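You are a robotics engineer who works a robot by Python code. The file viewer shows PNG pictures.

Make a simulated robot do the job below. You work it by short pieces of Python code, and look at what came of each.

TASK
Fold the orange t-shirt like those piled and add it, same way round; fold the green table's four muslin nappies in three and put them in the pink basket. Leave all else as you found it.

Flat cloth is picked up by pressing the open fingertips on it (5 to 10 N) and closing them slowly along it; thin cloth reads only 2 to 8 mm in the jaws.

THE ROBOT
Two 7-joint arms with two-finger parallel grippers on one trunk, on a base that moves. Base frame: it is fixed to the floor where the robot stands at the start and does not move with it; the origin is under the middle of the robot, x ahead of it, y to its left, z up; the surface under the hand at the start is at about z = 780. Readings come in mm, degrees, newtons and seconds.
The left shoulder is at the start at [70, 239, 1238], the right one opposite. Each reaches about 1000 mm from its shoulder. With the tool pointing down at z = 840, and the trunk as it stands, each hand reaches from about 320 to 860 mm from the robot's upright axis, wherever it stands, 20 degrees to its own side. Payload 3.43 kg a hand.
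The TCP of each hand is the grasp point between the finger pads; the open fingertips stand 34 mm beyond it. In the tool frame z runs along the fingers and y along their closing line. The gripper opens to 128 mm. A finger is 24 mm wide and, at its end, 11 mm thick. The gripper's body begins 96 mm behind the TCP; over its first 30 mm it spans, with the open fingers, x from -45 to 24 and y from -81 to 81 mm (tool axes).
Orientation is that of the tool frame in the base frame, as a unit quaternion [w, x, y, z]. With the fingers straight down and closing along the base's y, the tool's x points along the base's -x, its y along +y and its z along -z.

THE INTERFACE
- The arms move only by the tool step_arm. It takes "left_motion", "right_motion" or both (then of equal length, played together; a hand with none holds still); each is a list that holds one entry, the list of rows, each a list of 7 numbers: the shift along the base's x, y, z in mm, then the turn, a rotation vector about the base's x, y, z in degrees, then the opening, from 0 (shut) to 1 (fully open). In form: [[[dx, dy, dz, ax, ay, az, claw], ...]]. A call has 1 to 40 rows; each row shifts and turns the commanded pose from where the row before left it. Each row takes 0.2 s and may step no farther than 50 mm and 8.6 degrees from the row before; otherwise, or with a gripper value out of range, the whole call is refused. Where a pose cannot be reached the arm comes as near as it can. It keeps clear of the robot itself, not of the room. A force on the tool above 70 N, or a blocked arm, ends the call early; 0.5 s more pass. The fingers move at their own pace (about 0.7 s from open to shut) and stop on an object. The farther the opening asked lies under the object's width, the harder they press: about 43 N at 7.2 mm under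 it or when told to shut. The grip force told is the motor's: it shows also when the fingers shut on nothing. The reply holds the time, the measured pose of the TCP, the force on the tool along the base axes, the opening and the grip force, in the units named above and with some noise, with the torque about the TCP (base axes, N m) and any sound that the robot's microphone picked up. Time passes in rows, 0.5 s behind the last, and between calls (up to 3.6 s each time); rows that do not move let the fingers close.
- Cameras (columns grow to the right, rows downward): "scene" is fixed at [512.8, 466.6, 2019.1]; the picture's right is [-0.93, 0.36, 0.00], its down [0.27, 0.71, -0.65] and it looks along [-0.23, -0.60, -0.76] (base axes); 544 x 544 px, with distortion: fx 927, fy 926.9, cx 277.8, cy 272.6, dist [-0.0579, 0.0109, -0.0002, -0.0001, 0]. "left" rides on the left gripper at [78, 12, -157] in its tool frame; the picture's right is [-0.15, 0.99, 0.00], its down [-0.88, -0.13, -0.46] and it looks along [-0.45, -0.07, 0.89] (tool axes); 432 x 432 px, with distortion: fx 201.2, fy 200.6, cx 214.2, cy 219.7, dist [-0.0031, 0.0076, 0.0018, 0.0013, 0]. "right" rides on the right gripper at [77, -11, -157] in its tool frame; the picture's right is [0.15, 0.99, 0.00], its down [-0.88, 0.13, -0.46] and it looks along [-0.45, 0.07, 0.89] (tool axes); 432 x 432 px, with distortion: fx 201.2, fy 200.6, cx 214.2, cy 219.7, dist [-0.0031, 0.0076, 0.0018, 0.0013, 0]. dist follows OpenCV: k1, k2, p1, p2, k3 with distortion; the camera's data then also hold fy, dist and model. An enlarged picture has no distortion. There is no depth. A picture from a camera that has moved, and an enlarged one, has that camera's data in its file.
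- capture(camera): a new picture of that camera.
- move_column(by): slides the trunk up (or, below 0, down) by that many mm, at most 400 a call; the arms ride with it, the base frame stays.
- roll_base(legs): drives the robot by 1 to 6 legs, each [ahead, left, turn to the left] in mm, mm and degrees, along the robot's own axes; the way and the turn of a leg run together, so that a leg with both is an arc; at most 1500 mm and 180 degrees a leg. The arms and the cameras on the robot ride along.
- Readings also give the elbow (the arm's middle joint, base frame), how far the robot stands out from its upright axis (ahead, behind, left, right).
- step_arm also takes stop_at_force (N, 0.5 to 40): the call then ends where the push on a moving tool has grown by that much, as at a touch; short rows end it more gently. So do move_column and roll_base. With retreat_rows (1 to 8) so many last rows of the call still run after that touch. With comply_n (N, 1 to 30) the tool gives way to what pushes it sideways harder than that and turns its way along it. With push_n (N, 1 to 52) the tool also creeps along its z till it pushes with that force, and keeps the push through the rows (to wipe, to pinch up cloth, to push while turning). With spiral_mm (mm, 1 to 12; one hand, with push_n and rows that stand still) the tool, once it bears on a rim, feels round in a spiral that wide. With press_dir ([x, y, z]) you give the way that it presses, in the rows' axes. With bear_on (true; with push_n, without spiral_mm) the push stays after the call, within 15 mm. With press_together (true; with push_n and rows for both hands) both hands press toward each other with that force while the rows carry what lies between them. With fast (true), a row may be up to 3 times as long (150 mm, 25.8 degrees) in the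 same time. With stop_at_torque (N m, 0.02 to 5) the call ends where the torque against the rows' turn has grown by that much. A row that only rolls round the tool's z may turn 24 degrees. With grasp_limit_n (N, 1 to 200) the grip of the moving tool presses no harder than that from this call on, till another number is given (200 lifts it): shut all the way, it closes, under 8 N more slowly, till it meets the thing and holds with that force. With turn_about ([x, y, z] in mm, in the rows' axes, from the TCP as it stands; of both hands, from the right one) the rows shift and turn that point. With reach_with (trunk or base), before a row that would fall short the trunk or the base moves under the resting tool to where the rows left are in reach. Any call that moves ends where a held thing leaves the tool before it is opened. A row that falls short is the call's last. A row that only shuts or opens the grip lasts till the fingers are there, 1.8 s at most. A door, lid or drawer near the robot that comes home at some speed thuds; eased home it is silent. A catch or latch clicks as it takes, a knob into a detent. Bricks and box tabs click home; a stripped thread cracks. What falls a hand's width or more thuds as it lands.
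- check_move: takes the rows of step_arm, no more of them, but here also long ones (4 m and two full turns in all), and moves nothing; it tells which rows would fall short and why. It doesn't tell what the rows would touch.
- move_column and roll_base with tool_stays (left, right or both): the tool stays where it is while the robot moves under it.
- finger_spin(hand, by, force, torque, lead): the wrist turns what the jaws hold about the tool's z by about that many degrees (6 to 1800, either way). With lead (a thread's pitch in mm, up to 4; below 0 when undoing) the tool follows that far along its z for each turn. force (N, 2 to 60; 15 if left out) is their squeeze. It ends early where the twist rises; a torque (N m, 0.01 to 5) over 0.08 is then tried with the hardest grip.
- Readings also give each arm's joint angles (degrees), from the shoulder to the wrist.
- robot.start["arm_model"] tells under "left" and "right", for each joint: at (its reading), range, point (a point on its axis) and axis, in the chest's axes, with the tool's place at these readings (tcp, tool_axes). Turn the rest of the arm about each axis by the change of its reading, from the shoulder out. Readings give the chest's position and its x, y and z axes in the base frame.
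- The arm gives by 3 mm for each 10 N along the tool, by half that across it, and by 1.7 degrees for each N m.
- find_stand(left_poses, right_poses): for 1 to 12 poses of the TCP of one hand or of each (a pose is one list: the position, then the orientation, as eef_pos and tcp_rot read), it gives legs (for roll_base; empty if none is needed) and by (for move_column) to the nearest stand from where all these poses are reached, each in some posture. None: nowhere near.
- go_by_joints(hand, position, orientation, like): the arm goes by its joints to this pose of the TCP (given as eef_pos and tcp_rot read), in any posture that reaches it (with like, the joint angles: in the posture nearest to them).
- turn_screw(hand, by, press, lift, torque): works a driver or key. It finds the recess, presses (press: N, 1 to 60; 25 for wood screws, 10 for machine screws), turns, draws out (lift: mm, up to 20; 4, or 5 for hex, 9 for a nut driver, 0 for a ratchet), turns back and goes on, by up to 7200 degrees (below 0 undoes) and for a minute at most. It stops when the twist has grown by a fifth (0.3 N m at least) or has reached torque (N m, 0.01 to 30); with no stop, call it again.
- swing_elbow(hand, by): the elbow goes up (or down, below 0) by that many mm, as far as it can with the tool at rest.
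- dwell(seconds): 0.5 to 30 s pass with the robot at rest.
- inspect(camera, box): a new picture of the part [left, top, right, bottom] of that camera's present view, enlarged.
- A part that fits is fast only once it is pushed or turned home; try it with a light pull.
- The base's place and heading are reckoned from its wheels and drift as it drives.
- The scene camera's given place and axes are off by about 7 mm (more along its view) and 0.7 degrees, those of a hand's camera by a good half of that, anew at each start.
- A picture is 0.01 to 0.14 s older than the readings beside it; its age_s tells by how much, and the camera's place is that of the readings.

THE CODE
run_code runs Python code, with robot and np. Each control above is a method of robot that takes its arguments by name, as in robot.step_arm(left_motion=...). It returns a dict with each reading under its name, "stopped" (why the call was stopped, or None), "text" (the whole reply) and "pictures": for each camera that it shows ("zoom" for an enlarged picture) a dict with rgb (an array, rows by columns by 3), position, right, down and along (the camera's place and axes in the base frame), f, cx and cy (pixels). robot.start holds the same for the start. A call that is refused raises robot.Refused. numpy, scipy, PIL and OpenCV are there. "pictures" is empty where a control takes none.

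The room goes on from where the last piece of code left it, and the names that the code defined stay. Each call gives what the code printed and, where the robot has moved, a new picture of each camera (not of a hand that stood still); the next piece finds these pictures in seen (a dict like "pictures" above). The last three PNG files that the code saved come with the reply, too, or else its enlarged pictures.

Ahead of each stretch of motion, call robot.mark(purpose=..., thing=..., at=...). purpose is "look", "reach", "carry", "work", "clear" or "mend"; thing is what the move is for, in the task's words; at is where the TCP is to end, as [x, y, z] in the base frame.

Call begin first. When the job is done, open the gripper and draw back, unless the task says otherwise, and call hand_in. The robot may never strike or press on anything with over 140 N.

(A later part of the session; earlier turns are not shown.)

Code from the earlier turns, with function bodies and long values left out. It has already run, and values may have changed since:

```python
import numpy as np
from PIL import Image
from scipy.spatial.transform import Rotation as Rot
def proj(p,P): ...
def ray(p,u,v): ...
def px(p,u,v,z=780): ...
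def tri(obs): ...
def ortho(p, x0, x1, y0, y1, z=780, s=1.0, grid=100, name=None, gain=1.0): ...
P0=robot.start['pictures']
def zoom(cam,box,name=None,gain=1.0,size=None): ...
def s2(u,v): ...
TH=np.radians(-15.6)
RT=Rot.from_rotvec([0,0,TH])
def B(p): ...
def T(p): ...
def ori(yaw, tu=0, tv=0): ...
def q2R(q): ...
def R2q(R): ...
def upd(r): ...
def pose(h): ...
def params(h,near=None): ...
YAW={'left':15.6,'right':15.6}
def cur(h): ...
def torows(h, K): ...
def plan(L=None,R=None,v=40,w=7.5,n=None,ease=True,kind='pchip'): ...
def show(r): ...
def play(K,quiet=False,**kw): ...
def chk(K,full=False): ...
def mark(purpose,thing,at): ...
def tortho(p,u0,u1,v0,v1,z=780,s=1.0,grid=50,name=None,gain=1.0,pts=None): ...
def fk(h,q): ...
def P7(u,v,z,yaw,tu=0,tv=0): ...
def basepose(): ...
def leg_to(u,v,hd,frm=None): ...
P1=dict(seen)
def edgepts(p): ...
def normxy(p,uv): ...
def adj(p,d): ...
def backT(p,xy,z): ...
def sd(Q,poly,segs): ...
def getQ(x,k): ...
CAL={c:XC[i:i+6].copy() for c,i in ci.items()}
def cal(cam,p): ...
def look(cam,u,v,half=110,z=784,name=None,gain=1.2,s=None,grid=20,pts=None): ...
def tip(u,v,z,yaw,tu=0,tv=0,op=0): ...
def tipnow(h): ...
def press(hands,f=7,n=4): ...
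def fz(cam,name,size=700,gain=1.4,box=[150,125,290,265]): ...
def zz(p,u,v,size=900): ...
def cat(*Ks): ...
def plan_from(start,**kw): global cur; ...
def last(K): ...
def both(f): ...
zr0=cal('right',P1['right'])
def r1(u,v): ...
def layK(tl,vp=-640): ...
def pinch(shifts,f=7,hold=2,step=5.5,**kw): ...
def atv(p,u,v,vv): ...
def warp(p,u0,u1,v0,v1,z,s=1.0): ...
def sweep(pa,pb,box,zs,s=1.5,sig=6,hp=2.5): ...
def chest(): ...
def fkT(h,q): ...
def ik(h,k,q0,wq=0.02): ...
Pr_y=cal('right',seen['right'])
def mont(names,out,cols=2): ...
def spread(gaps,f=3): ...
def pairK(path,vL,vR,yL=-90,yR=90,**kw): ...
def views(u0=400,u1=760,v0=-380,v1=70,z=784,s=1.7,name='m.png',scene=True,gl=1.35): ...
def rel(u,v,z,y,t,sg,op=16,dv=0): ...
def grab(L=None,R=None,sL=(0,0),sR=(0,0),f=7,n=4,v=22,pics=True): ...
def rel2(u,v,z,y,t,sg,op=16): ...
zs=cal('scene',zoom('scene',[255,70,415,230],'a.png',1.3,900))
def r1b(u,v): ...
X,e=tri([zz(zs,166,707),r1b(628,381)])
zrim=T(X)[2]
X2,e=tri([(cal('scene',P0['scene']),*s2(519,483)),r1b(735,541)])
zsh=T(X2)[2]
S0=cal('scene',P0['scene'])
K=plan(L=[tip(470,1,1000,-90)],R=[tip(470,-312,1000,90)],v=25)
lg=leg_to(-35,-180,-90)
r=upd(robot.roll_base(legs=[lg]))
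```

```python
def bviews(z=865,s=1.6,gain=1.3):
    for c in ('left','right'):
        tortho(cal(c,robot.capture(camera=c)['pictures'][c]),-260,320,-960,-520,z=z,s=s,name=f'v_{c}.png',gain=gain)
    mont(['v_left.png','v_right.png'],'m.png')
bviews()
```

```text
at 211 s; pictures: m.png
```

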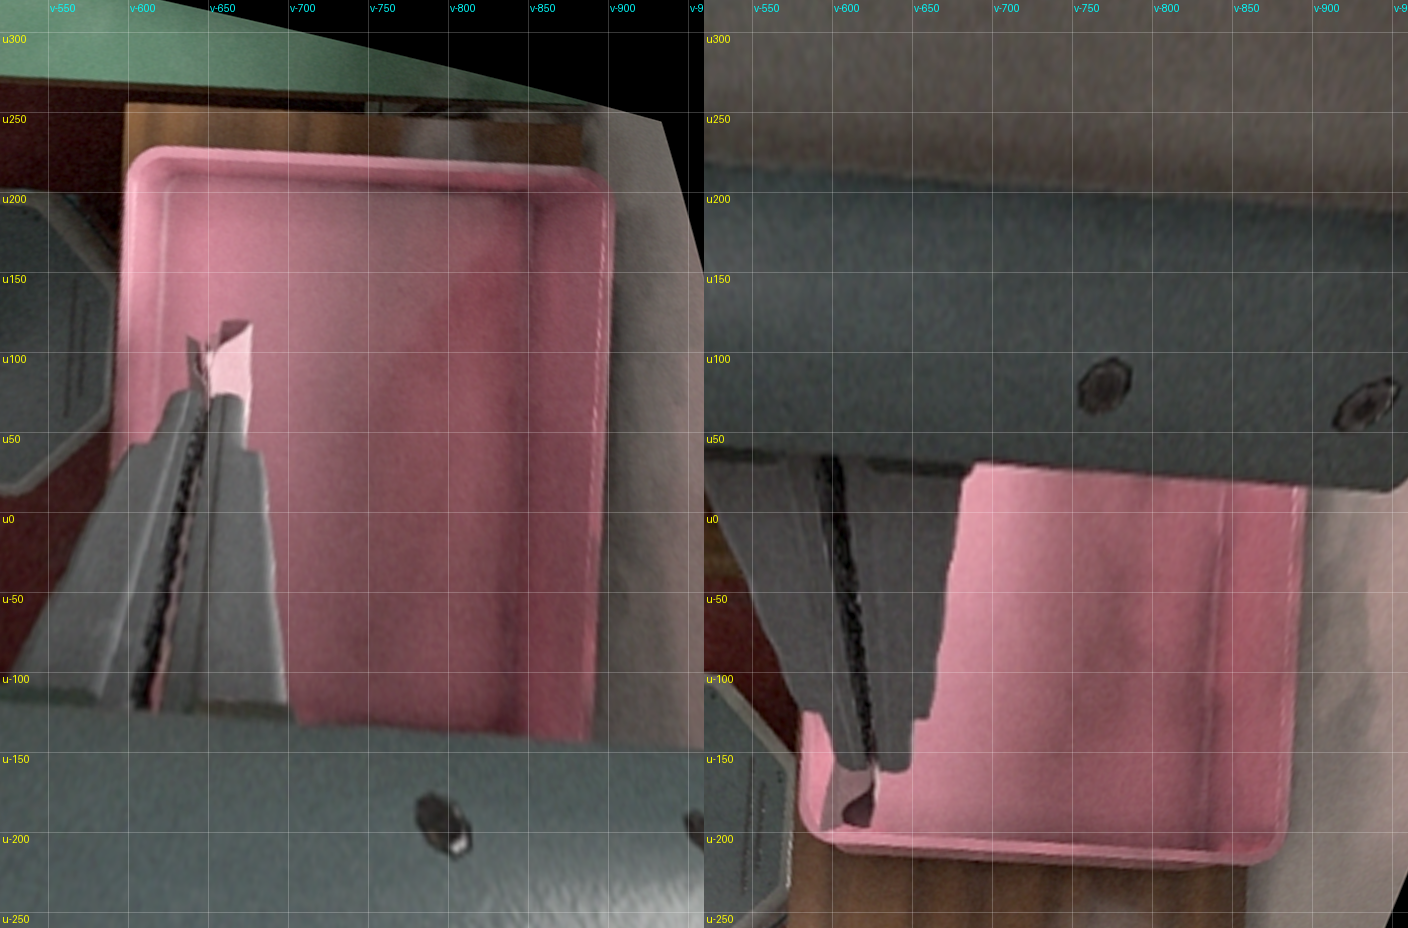

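```python
RT0=Rot.from_rotvec([0,0,np.radians(-15.6)]); OFF=np.zeros(3)
def B(p): return RT.apply(np.asarray(p,float))+OFF
def T(p): return RT.inv().apply(np.asarray(p,float)-OFF)
def Td(d): return RT.inv().apply(np.asarray(d,float))
def tip(u,v,z,yaw,tu=0,tv=0,op=0):
    d=Td(ori(yaw,tu,tv).apply([0,0,1])); return [*(np.array([u,v,z])-34*d),yaw,tu,tv,op]
def atv(p,u,v,vv):
    d=Td(ray(p,u,v)); o=T(p['position']); return o+d*(vv-o[1])/d[1]
def cal(cam,p):
    q=adj(p,CAL[cam])
    if cam=='scene':
        M=RT*RT0.inv(); q['position']=M.apply(q['position'])+OFF
        for k in ('right','down','along'): q[k]=M.apply(q[k])
    return q
def reanchor(c_true,c_obs,deg):
    global RT,OFF,TH
    o=B([*c_obs,0]); TH=TH+np.radians(deg); RT=Rot.from_rotvec([0,0,TH]); OFF=o-RT.apply([*c_true,0])
reanchor((35,-738),(4,-741),-2.8)
print(cur('left'),cur('right'),basepose()); bviews()
uL_,uR_=35+156.5,35-156.5
def bK(path,**kw): return plan(L=[tip(uL_,v,z,-180,0,t,op) for v,z,t,op in path],R=[tip(uR_,v,z,0,0,t,op) for v,z,t,op in path],**kw)
K=bK([(-640,965,0,0),(-632,905,0,0),(-640,878,-2,0),(-680,845,-8,0),(-712,803,-13,0)],v=22)
r=chk(K)
```

```text
[ 140.00074739 -649.97740796 1033.8        -181.4101584     0.11334516    0.01692928    0.        ] [-172.99634489 -641.43807389 1033.8          -1.18429249   -0.0618746    -0.3572085     0.        ] [ -29.33654284 -178.94764017  -91.3       ]
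check 14 rows: every row is in reach
at 211 s; pictures: scene, m.png
```

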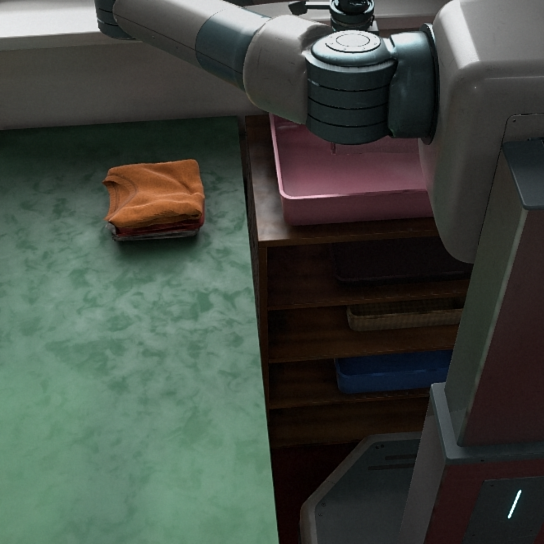

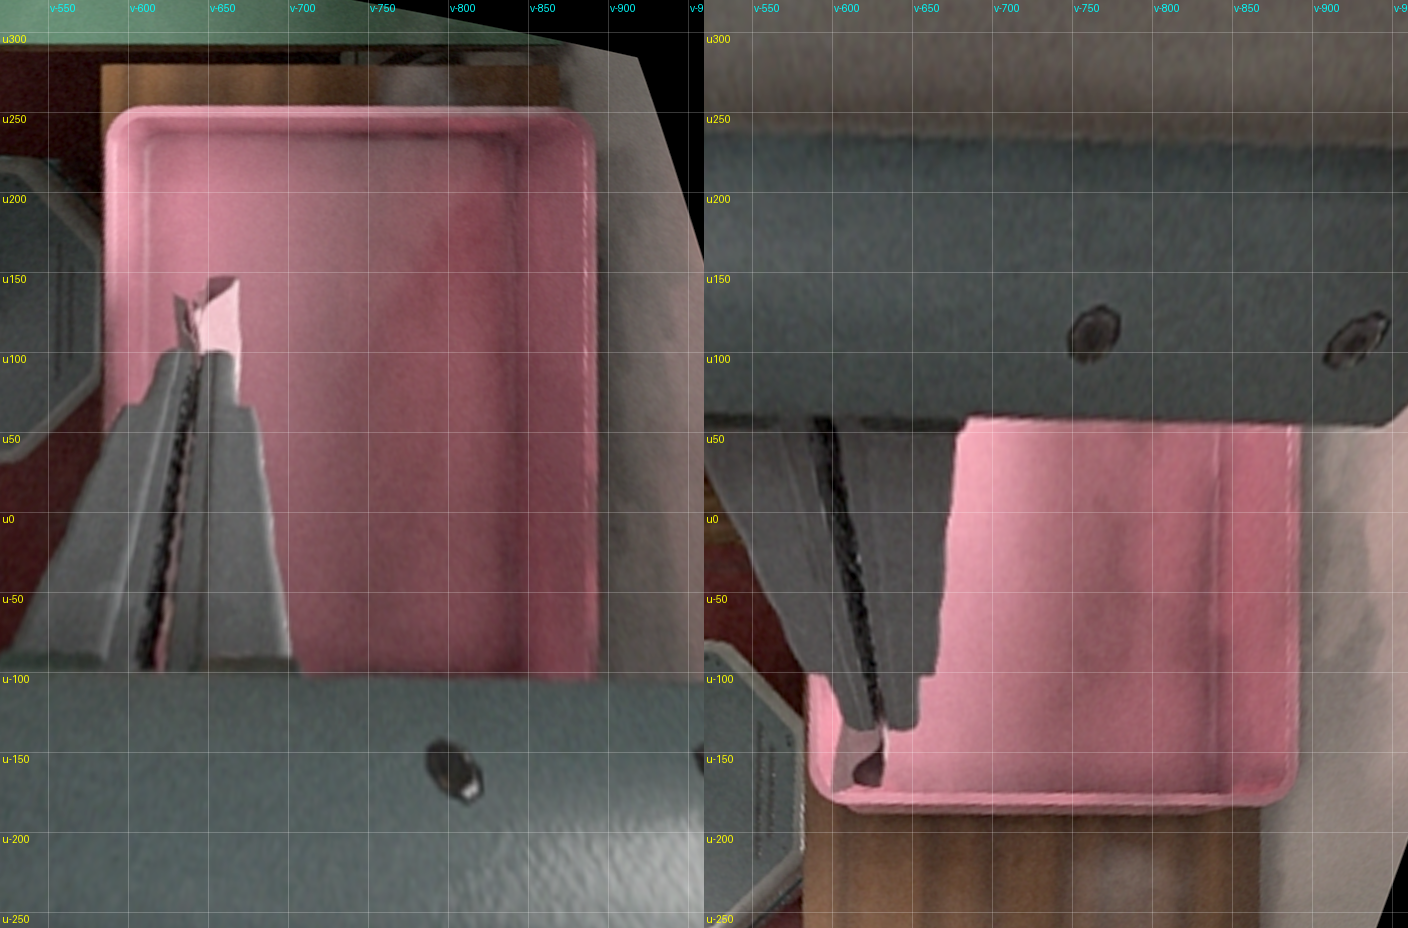

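```python
mark('carry','pink muslin nappy',[uR_,-718,837])
K=bK([(-632,960,0,0),(-625,895,0,0),(-630,876,-1,0),(-675,850,-6,0),(-712,803,-10,0)],v=22)
r=play(K); print(tipnow('left'),tipnow('right'))
fz('left','a0.png',700,1.4,box=[100,100,300,300]); fz('right','a1.png',700,1.3,box=[130,100,330,300]); mont(['a0.png','a1.png'],'m.png'); zoom('scene',[265,70,435,240],'b.png',1.3,900);
```

```text
t=214.4 stopped=None
 l: uvz=[ 191.2 -717.3  837. ] ypr=[-180.    -0.1  -10. ] open=3.1 gf=12.5 F=[1.2, 0.4, 0.4] j=[63, 40, -94, 94, 75, -76, -32] elb=[ 450. -573. 1193.]
 r: uvz=[-122.2 -717.2  836.4] ypr=[ 0.3 -0.3 -9.6] open=3.1 gf=42.6 F=[1.5, -0.4, -0.1] j=[58, 22, -86, 88, 69, -85, -26] elb=[-413. -591. 1140.]
 ! left joints allow a turn about the tool's z of: [140.0, -210.0]
 ! right joints allow a turn about the tool's z of: [220.0, -150.0]
[ 191.22739468 -711.35469049  803.51864759] [-122.02453276 -711.5148978   802.87469459]
at 215 s; pictures: scene, right, left, m.png, b.png
```

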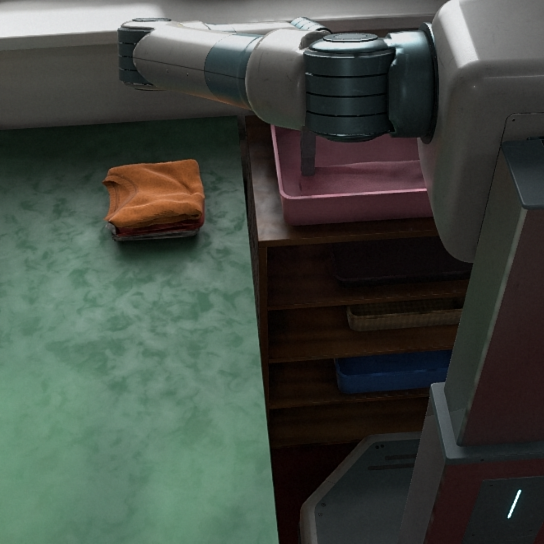

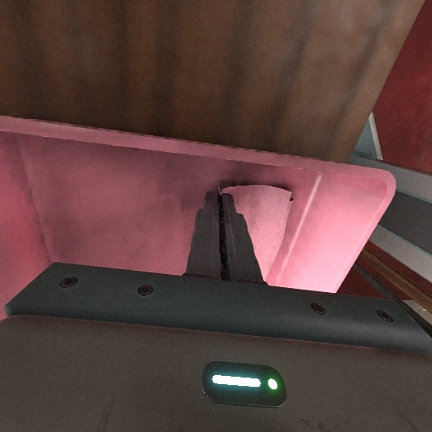

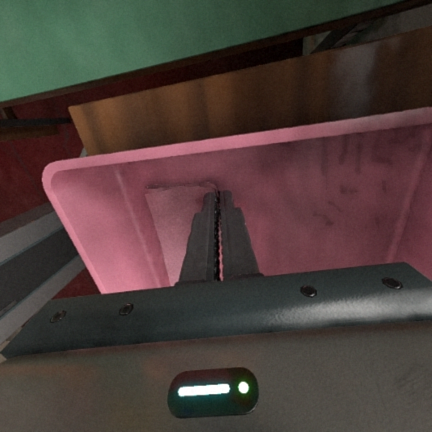

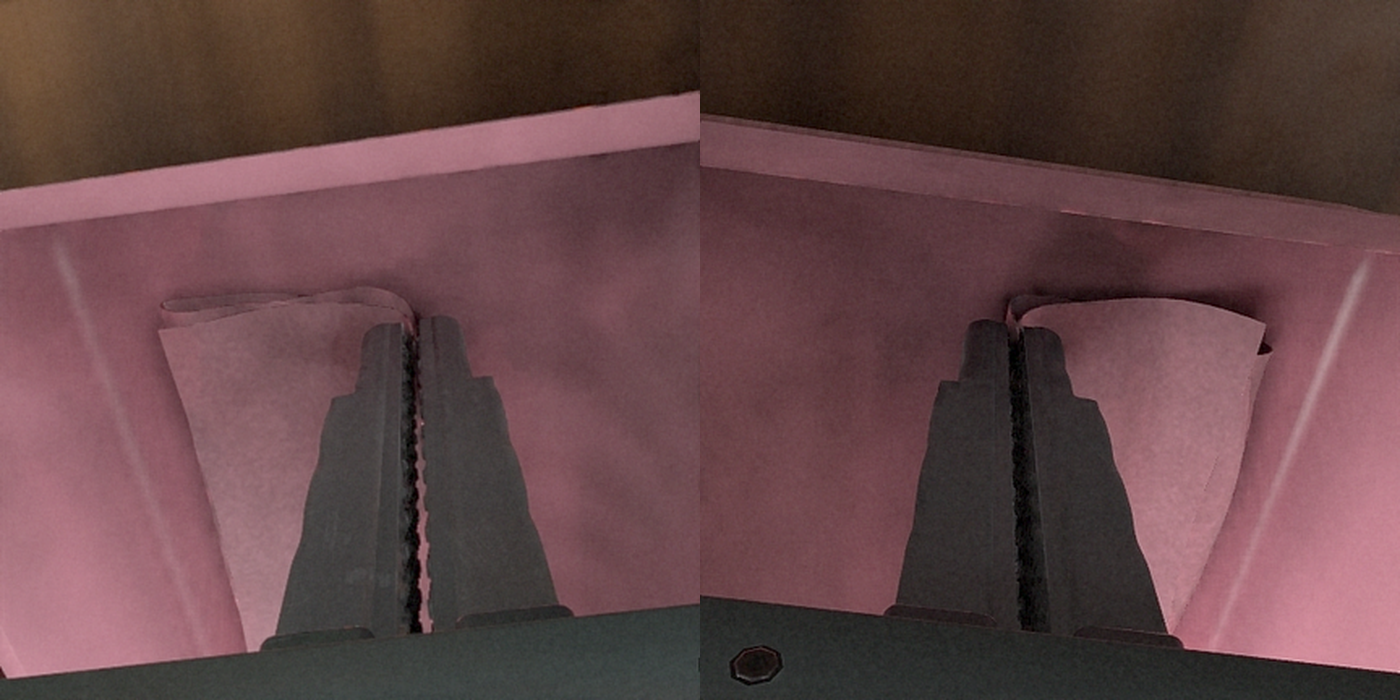

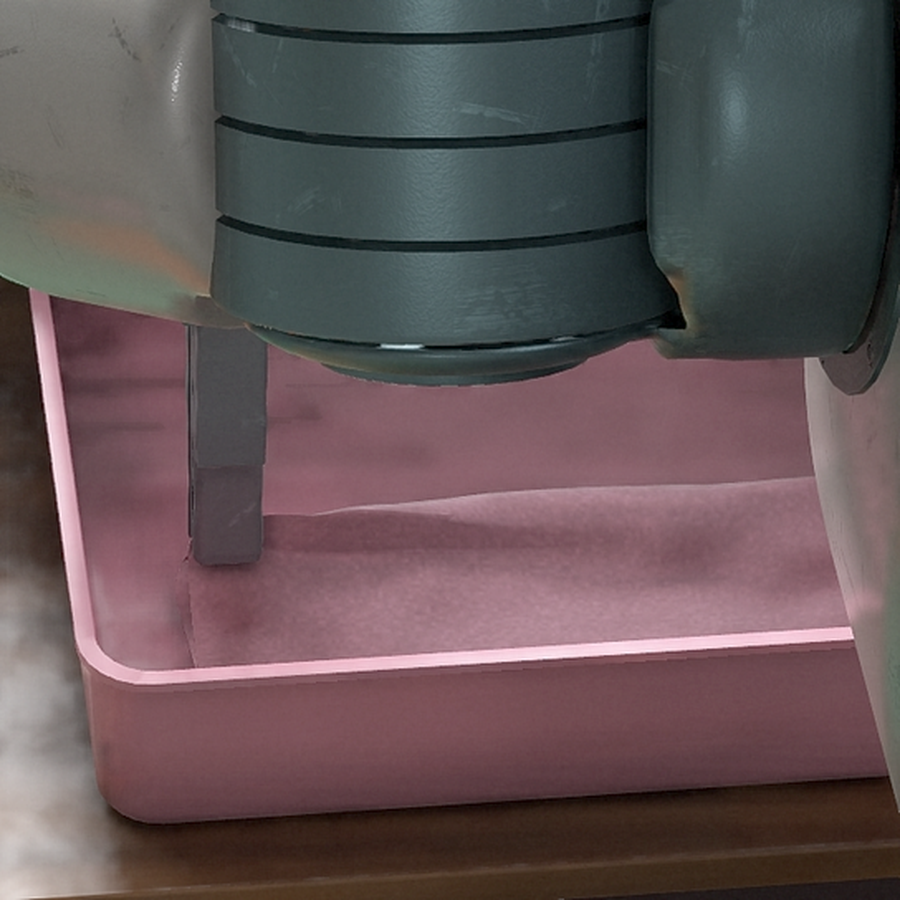

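```python
mark('clear','pink muslin nappy',[uR_,-660,980])
def bRows(path): return {'left':np.array([tip(uL_,v,z,-180,0,t,op) for v,z,t,op in path]),'right':np.array([tip(uR_,v,z,0,0,t,op) for v,z,t,op in path])}
K=bRows([(-712,801,-10,20),(-713,801,-10,20),(-716,802,-9,20),(-726,807,-6,20),(-736,820,-3,20),(-738,845,0,22),(-728,880,0,28),(-705,915,0,34),(-680,938,0,40),(-665,946,0,40)])
r=play(K)
bviews(z=790,s=1.6,gain=1.4); zoom('scene',[265,70,435,240],'b.png',1.3,900);
```

```text
t=217.4 stopped=None
 l: uvz=[ 192.1 -665.9  979.2] ypr=[-180.1    0.2    0.1] open=40.1 gf=0.1 F=[0.5, 0.3, 0.4] j=[72, 50, -91, 124, 72, -84, -14] elb=[ 509. -548. 1261.]
 r: uvz=[-121.2 -665.6  979.7] ypr=[-0.5  0.2 -0.3] open=39.4 gf=0.0 F=[0.4, -0.7, 0.2] j=[66, 28, -83, 117, 69, -96, -4] elb=[-453. -602. 1198.]
 ! left joints allow a turn about the tool's z of: [160.0, -190.0]
 ! right joints allow a turn about the tool's z of: [180.0, -170.0]
at 217 s; pictures: scene, right, left, m.png, b.png
```

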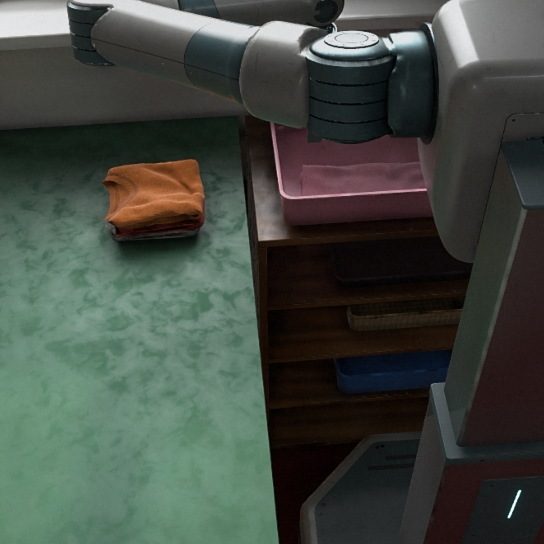

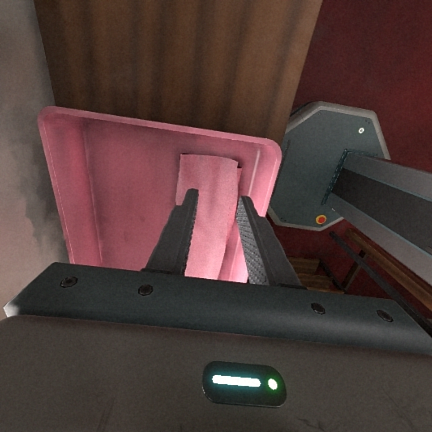

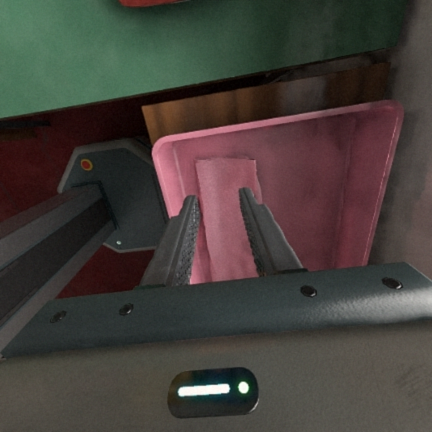

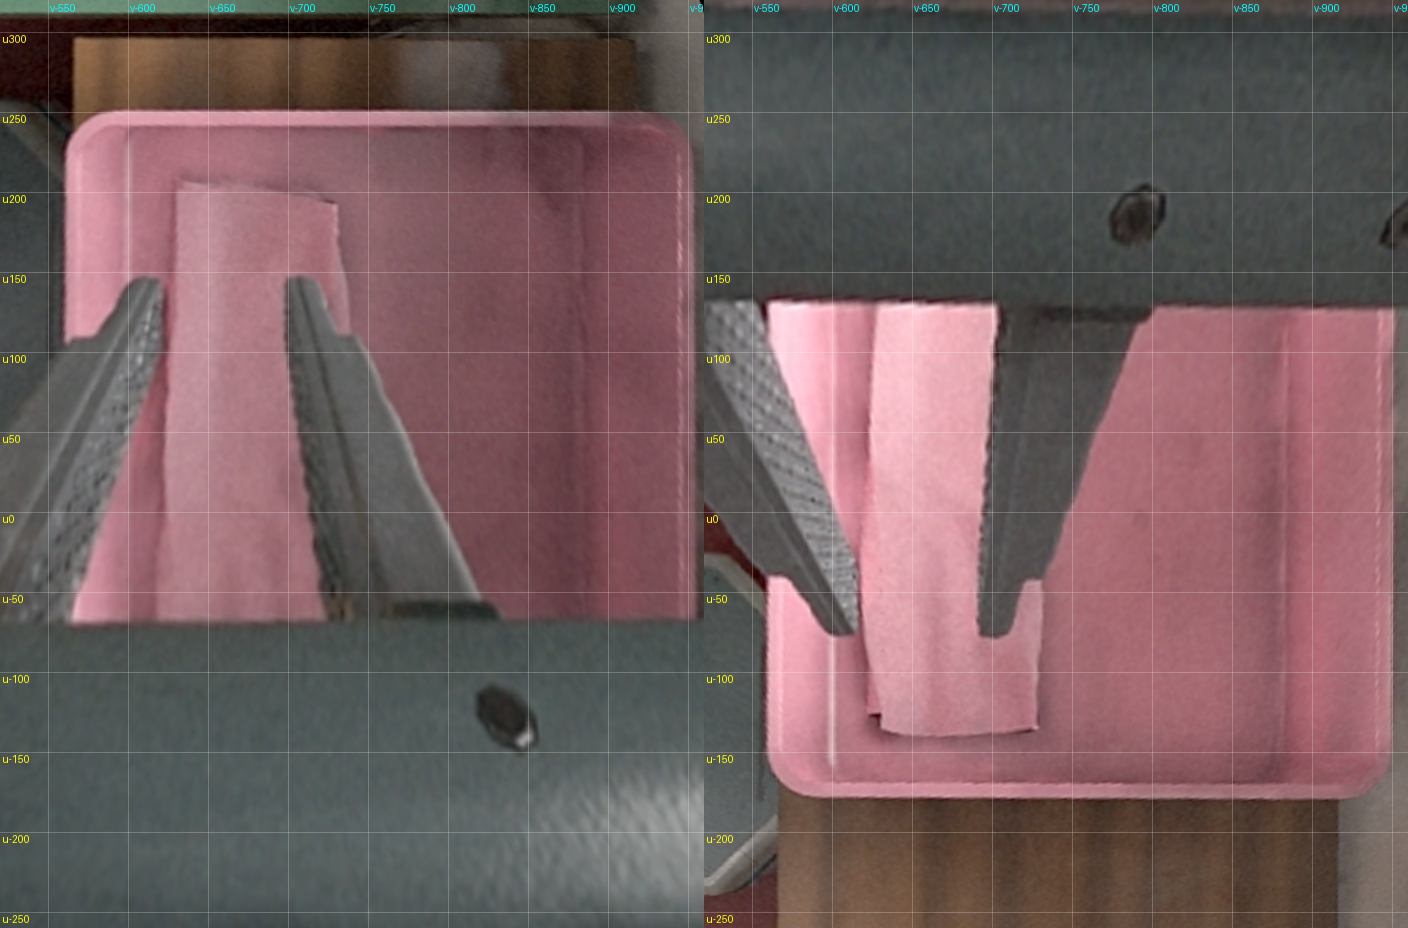

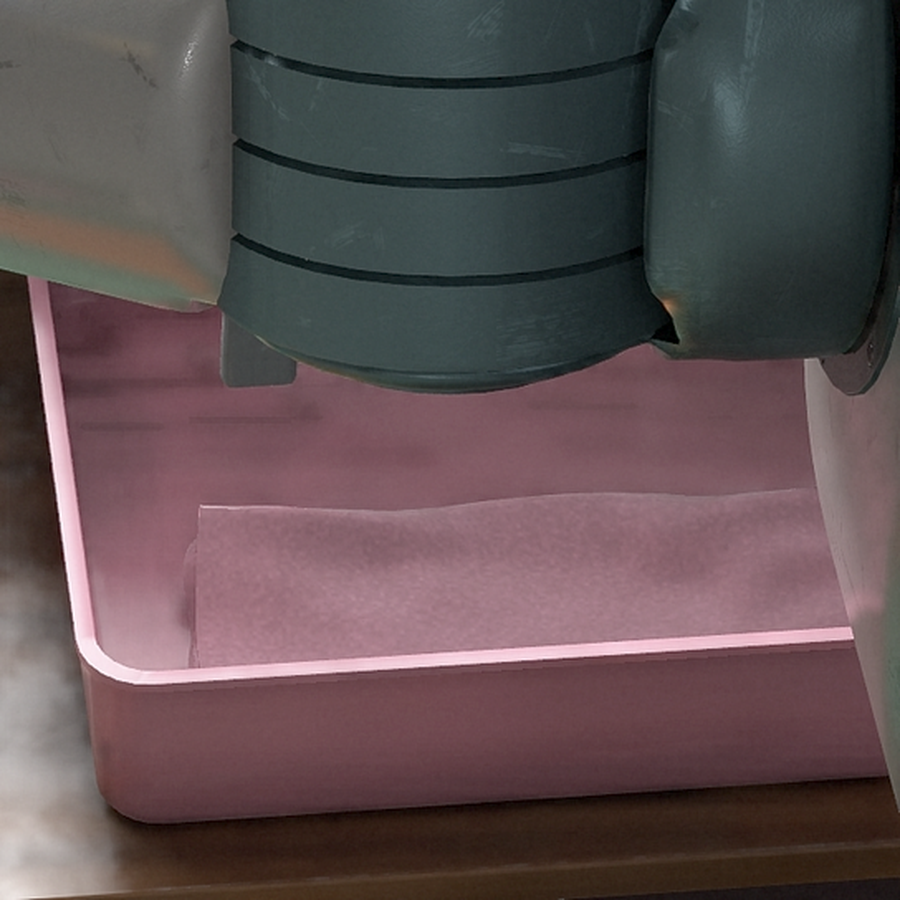

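```python
mark('reach','yellow muslin nappy',[490,-350,980])
lg=leg_to(-2,-182,-1); print(lg)
r=upd(robot.roll_base(legs=[lg])); YAW['left']+=90; YAW['right']+=90; show(r); print(basepose(),r['stands out'])
for c in ('left','right'):
    tortho(cal(c,robot.capture(camera=c)['pictures'][c]),250,1100,-800,260,z=780,s=1.0,name=f'v_{c}.png',gain=1.2)
```

```text
[23.496624501887617, 19.5619419121115, 90.3]
t=221.6 stopped=None
 l: uvz=[473.5  53.1 979.3] ypr=[-88.3  -0.    0.2] open=40.1 gf=0.1 F=[0.7, 0.3, -0.1] j=[72, 50, -91, 124, 72, -84, -14] elb=[ 346.  365. 1261.]
 r: uvz=[ 483.8 -259.5  979.9] ypr=[91.4  0.5  0.2] open=39.4 gf=0.0 F=[0.6, 0.0, 0.0] j=[66, 28, -83, 117, 69, -96, -5] elb=[ 431. -593. 1198.]
[  -5.14849882 -184.49638114    0.9       ] [550.0, 300.0, 620.0, 480.0]
at 222 s; pictures: scene, right, left, v_left.png, v_right.png
```

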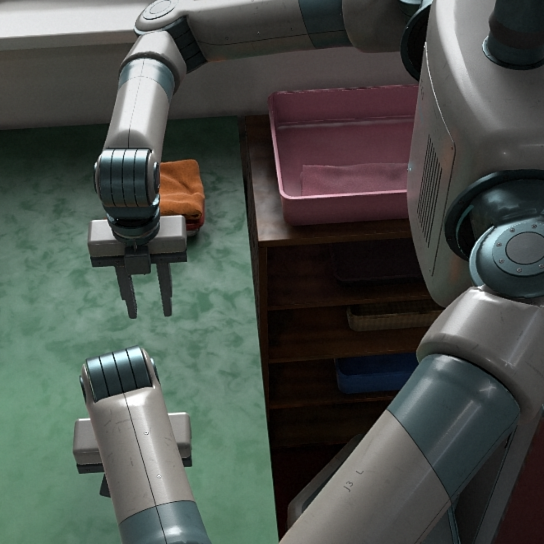

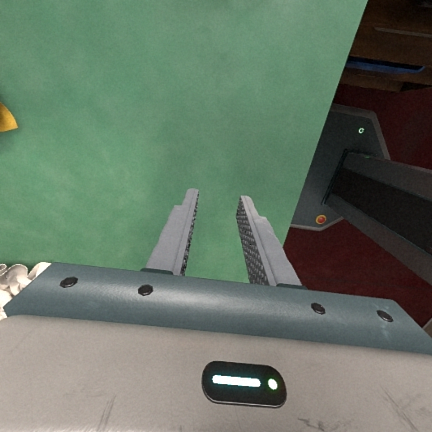

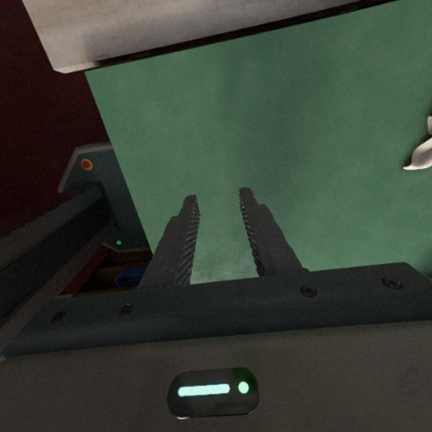

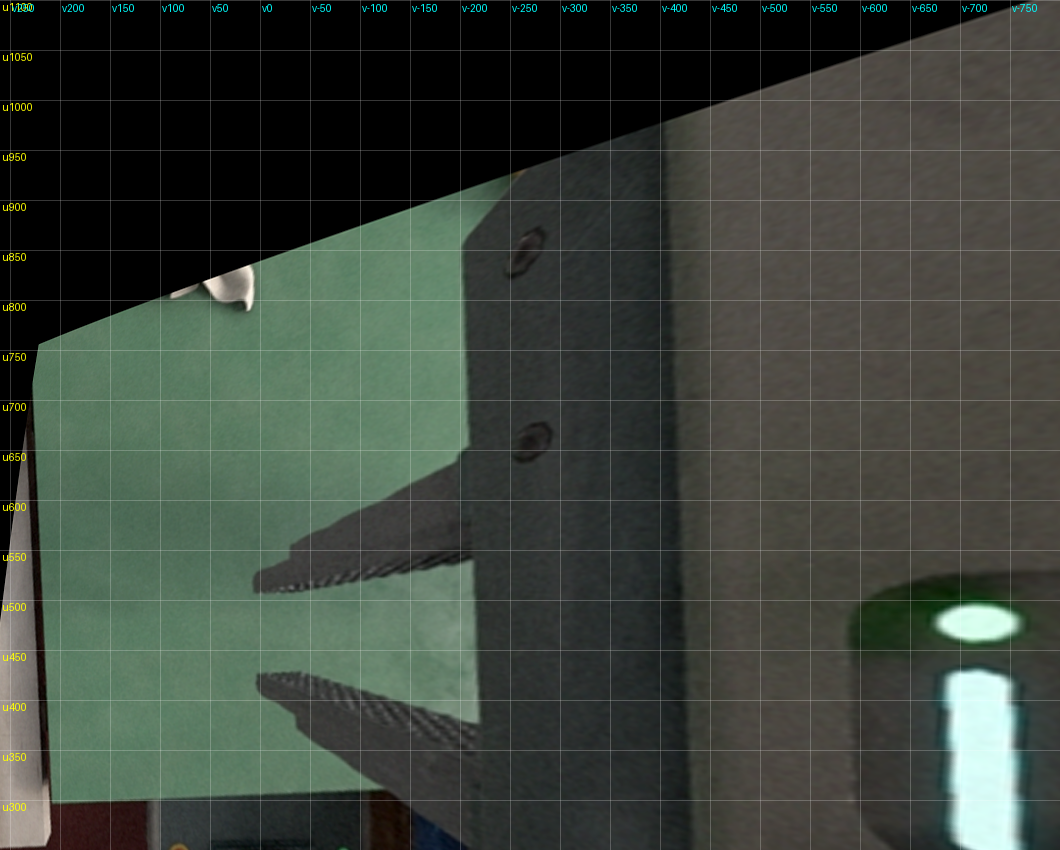

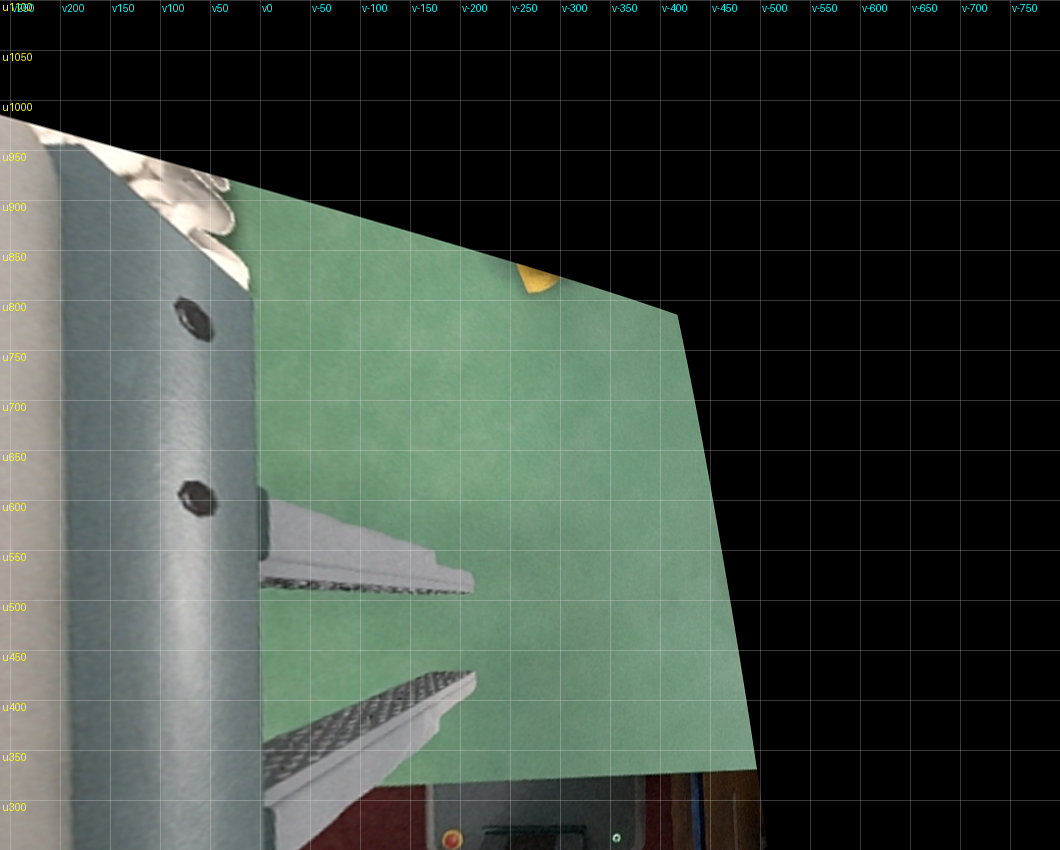

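```python
reanchor((796,-313),(807,-269),2.8); print(basepose(),np.degrees(TH),OFF)
mark('reach','yellow muslin nappy',[745,-490,885])
K=plan(L=[tip(590,-110,905,-50,-10,0,40),tip(690,-240,880,-10,-22,0,40)],R=[tip(630,-400,905,45,-12,0,42),tip(760,-488,858,0,-25,0,44)])
r=chk(K)
if 'every row' in r['text']:
    r=play(K)
    look('left',860,-370,130,z=785,name='a.png',gain=1.3); look('right',860,-440,130,z=785,name='b.png',gain=1.1)
```

```text
[ -11.05092272 -188.92399965   -1.9       ] -15.6 [2.64924319 2.09271228 0.        ]
check 15 rows: every row is in reach
t=225.9 stopped=None
 l: uvz=[ 676.7 -240.2  911.7] ypr=[-10.2 -21.9   0.1] open=40.1 gf=0.1 F=[0.7, -0.5, 1.5] j=[62, 10, -82, 81, 41, -82, 63] elb=[ 451.   72. 1156.]
 r: uvz=[ 745.7 -488.6  888.6] ypr=[ -0.1 -25.1   0.2] open=42.5 gf=0.1 F=[0.0, -1.7, 1.0] j=[54, 34, -65, 77, 45, -66, 39] elb=[ 351. -657. 1145.]
 ! left joints allow a turn about the tool's z of: [260.0, -150.0]
 ! right joints allow a turn about the tool's z of: [200.0, -240.0]
at 226 s; pictures: scene, right, left, a.png, b.png
```

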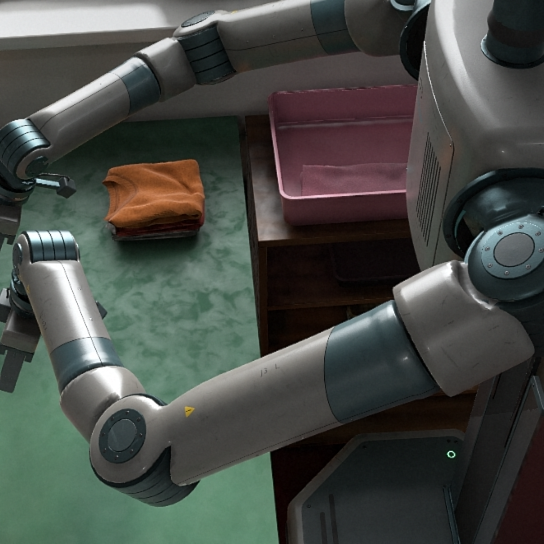

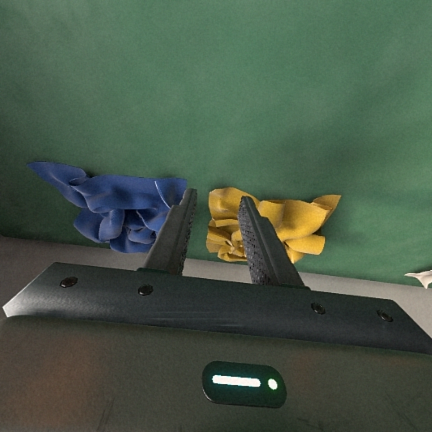

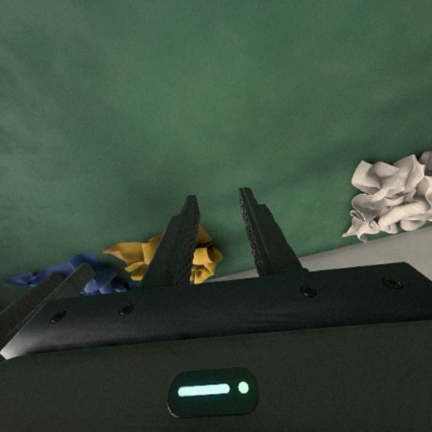

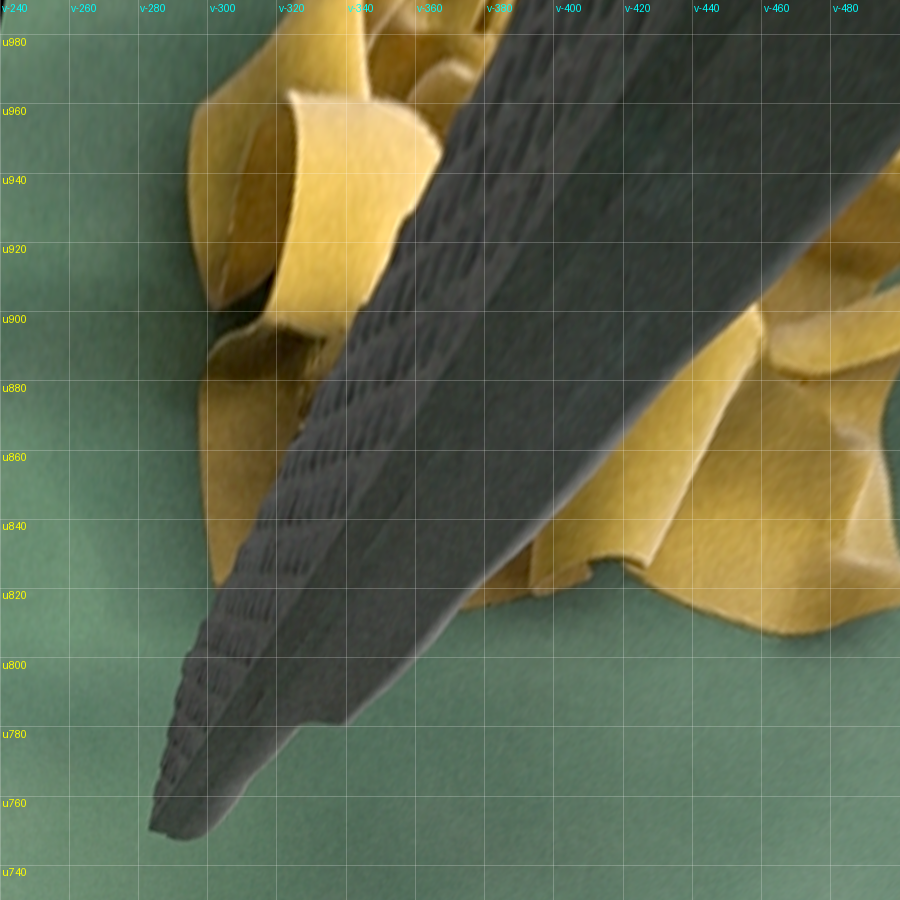

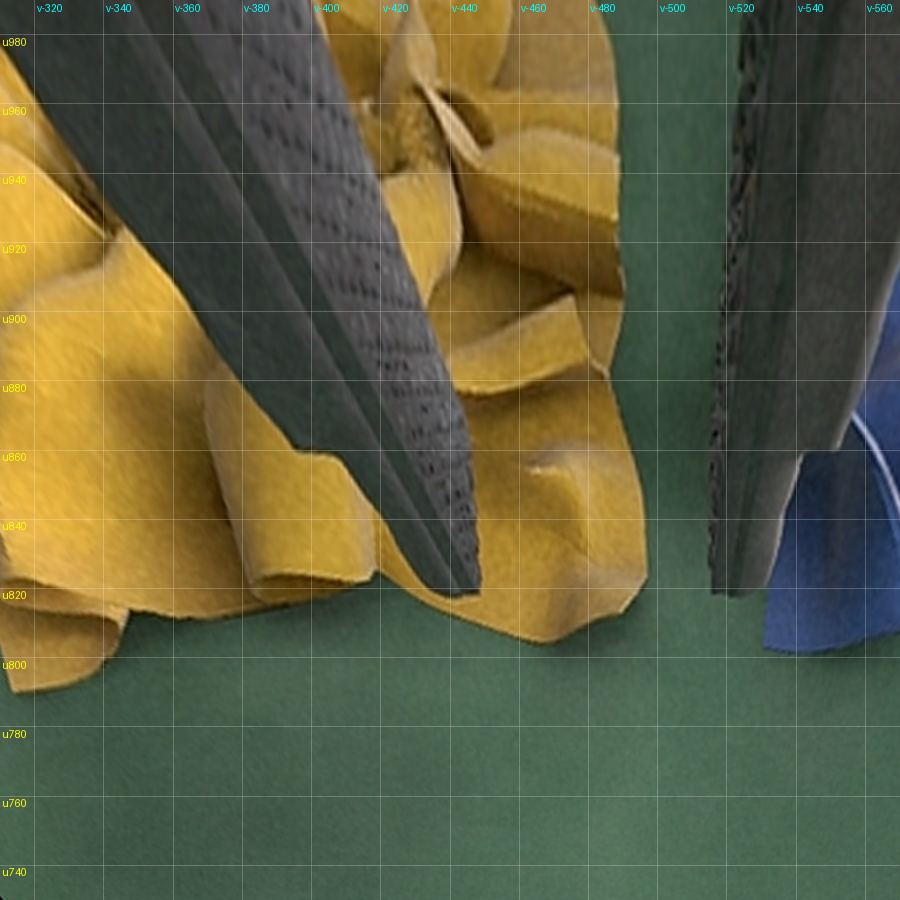

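```python
za=cal('right',zoom('right',[190,170,260,240],'a0.png',1.1,700)); zb=cal('left',zoom('left',[90,215,160,285],'a1.png',1.6,700)); mont(['a0.png','a1.png'],'m.png')
Image.fromarray(Pr_y['rgb'][20:200,0:150]).resize((750,900),Image.LANCZOS).save('b.png')
zc=cal('right',zoom('right',[270,180,350,260],'c.png',1.1,800))
```

```text
at 226 s; pictures: m.png, b.png, c.png
```

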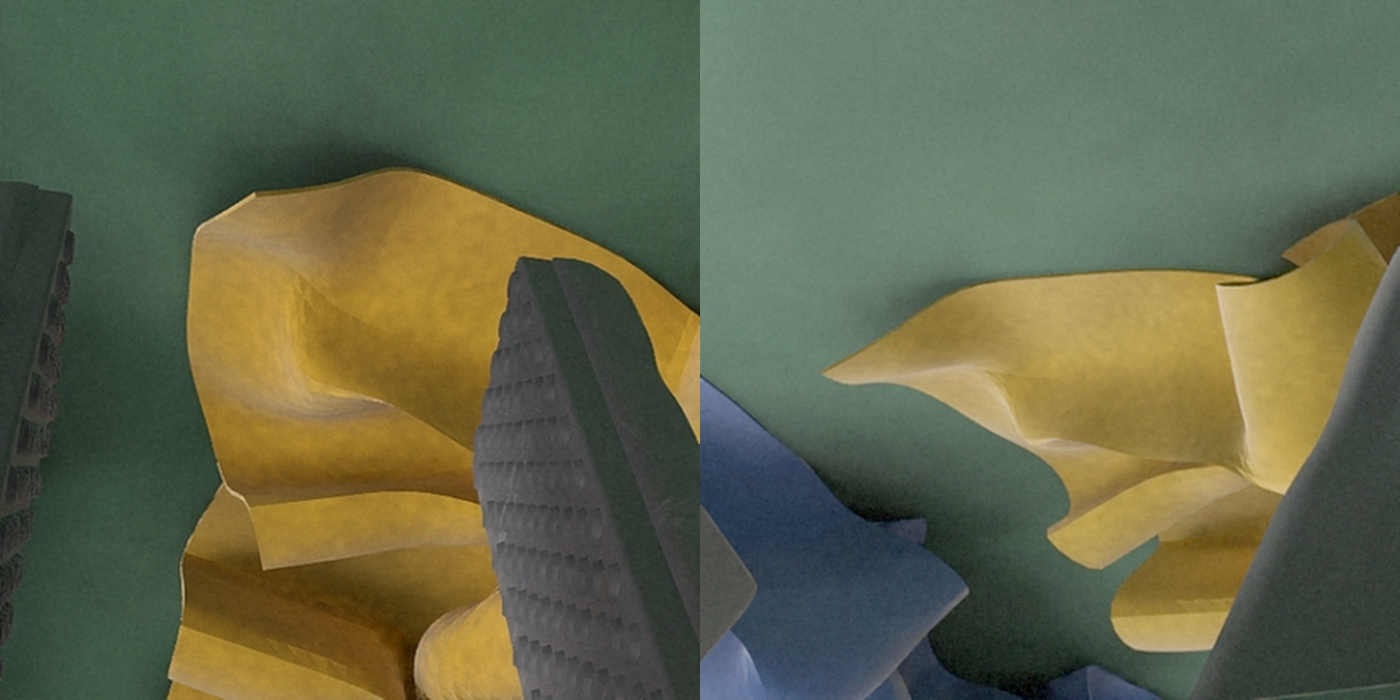

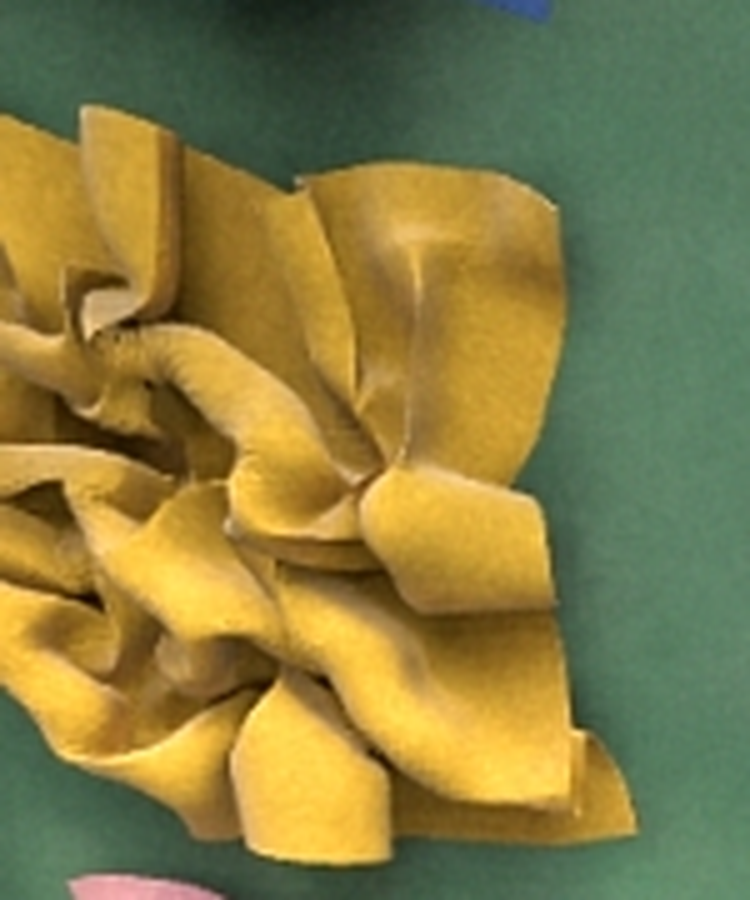

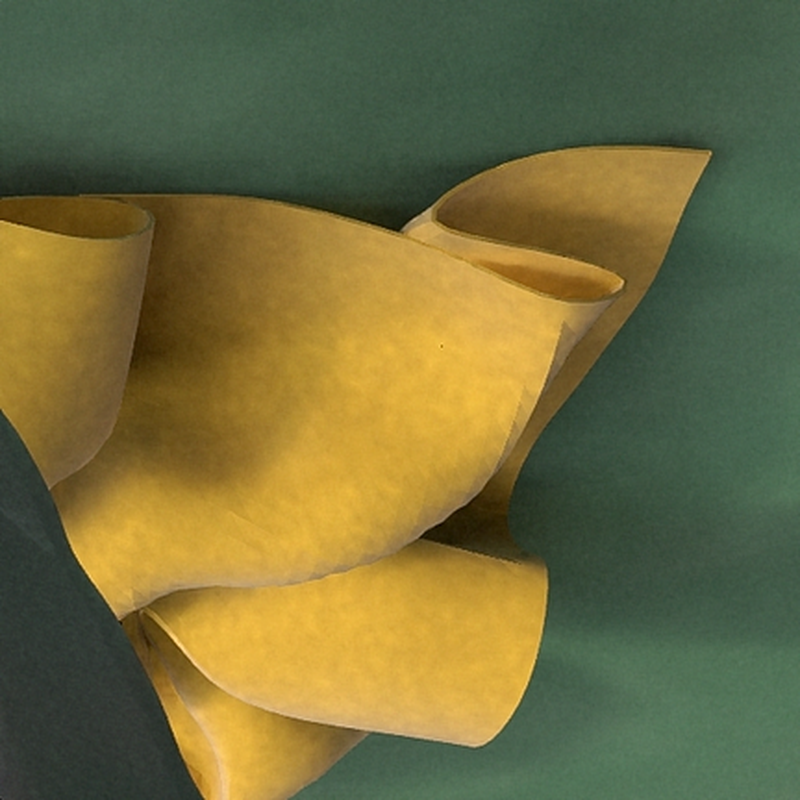

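```python
X,e=tri([zz(za,256,192,700),zz(zb,822-700,375,700)]); print(T(X).round(1),e)
for uv in [(195,232),(188,330),(400,168),(300,285)]: print(uv,[T(px(*zz(za,*uv,700),z=z)).round() for z in (781,790,797)])
print('left corner',T(px(*zz(zc,711,151,800),z=781)).round())
```

```text
[ 798.3 -489.4  802.5] [array([-0.3,  6.2]), array([-1.6, -3.9])]
(195, 232) [array([ 827., -496.,  781.]), array([ 818., -497.,  790.]), array([ 811., -497.,  797.])]
(188, 330) [array([ 849., -495.,  781.]), array([ 839., -495.,  790.]), array([ 831., -496.,  797.])]
(400, 168) [array([ 808., -468.,  781.]), array([ 800., -470.,  790.]), array([ 794., -471.,  797.])]
(300, 285) [array([ 835., -479.,  781.]), array([ 826., -480.,  790.]), array([ 819., -481.,  797.])]
left corner [ 794. -310.  781.]
at 226 s; pictures: none, as the robot has not moved
```

```python
r=grab(R=[tip(812,-486,818,0,-24,0,42),tip(820,-485,787,0,-22,0,42)],sR=(0,8),f=4)
```

```text
[(array([ 821.2, -484.9,  785. ]), [0.0, -0.8, 3.3])]
t=230.8 stopped=None
 l: uvz=[ 676.8 -240.4  911.6] ypr=[-10.2 -21.9   0.1] open=40.1 gf=0.1 F=[0.6, -0.6, 1.3] j=[62, 9, -82, 81, 41, -82, 63] elb=[ 451.   71. 1156.]
 r: uvz=[ 809.  -478.7  816.5] ypr=[ -0.1 -22.1  -0.1] open=1.7 gf=25.6 F=[-0.1, -3.7, 5.2] j=[57, 19, -64, 43, 50, -55, 22] elb=[ 401. -554. 1137.]
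 ! right joints allow a turn about the tool's z of: [180.0, -200.0]
[array([ 821.8, -478.6,  785. ])]
at 231 s; pictures: scene, right, m.png
```

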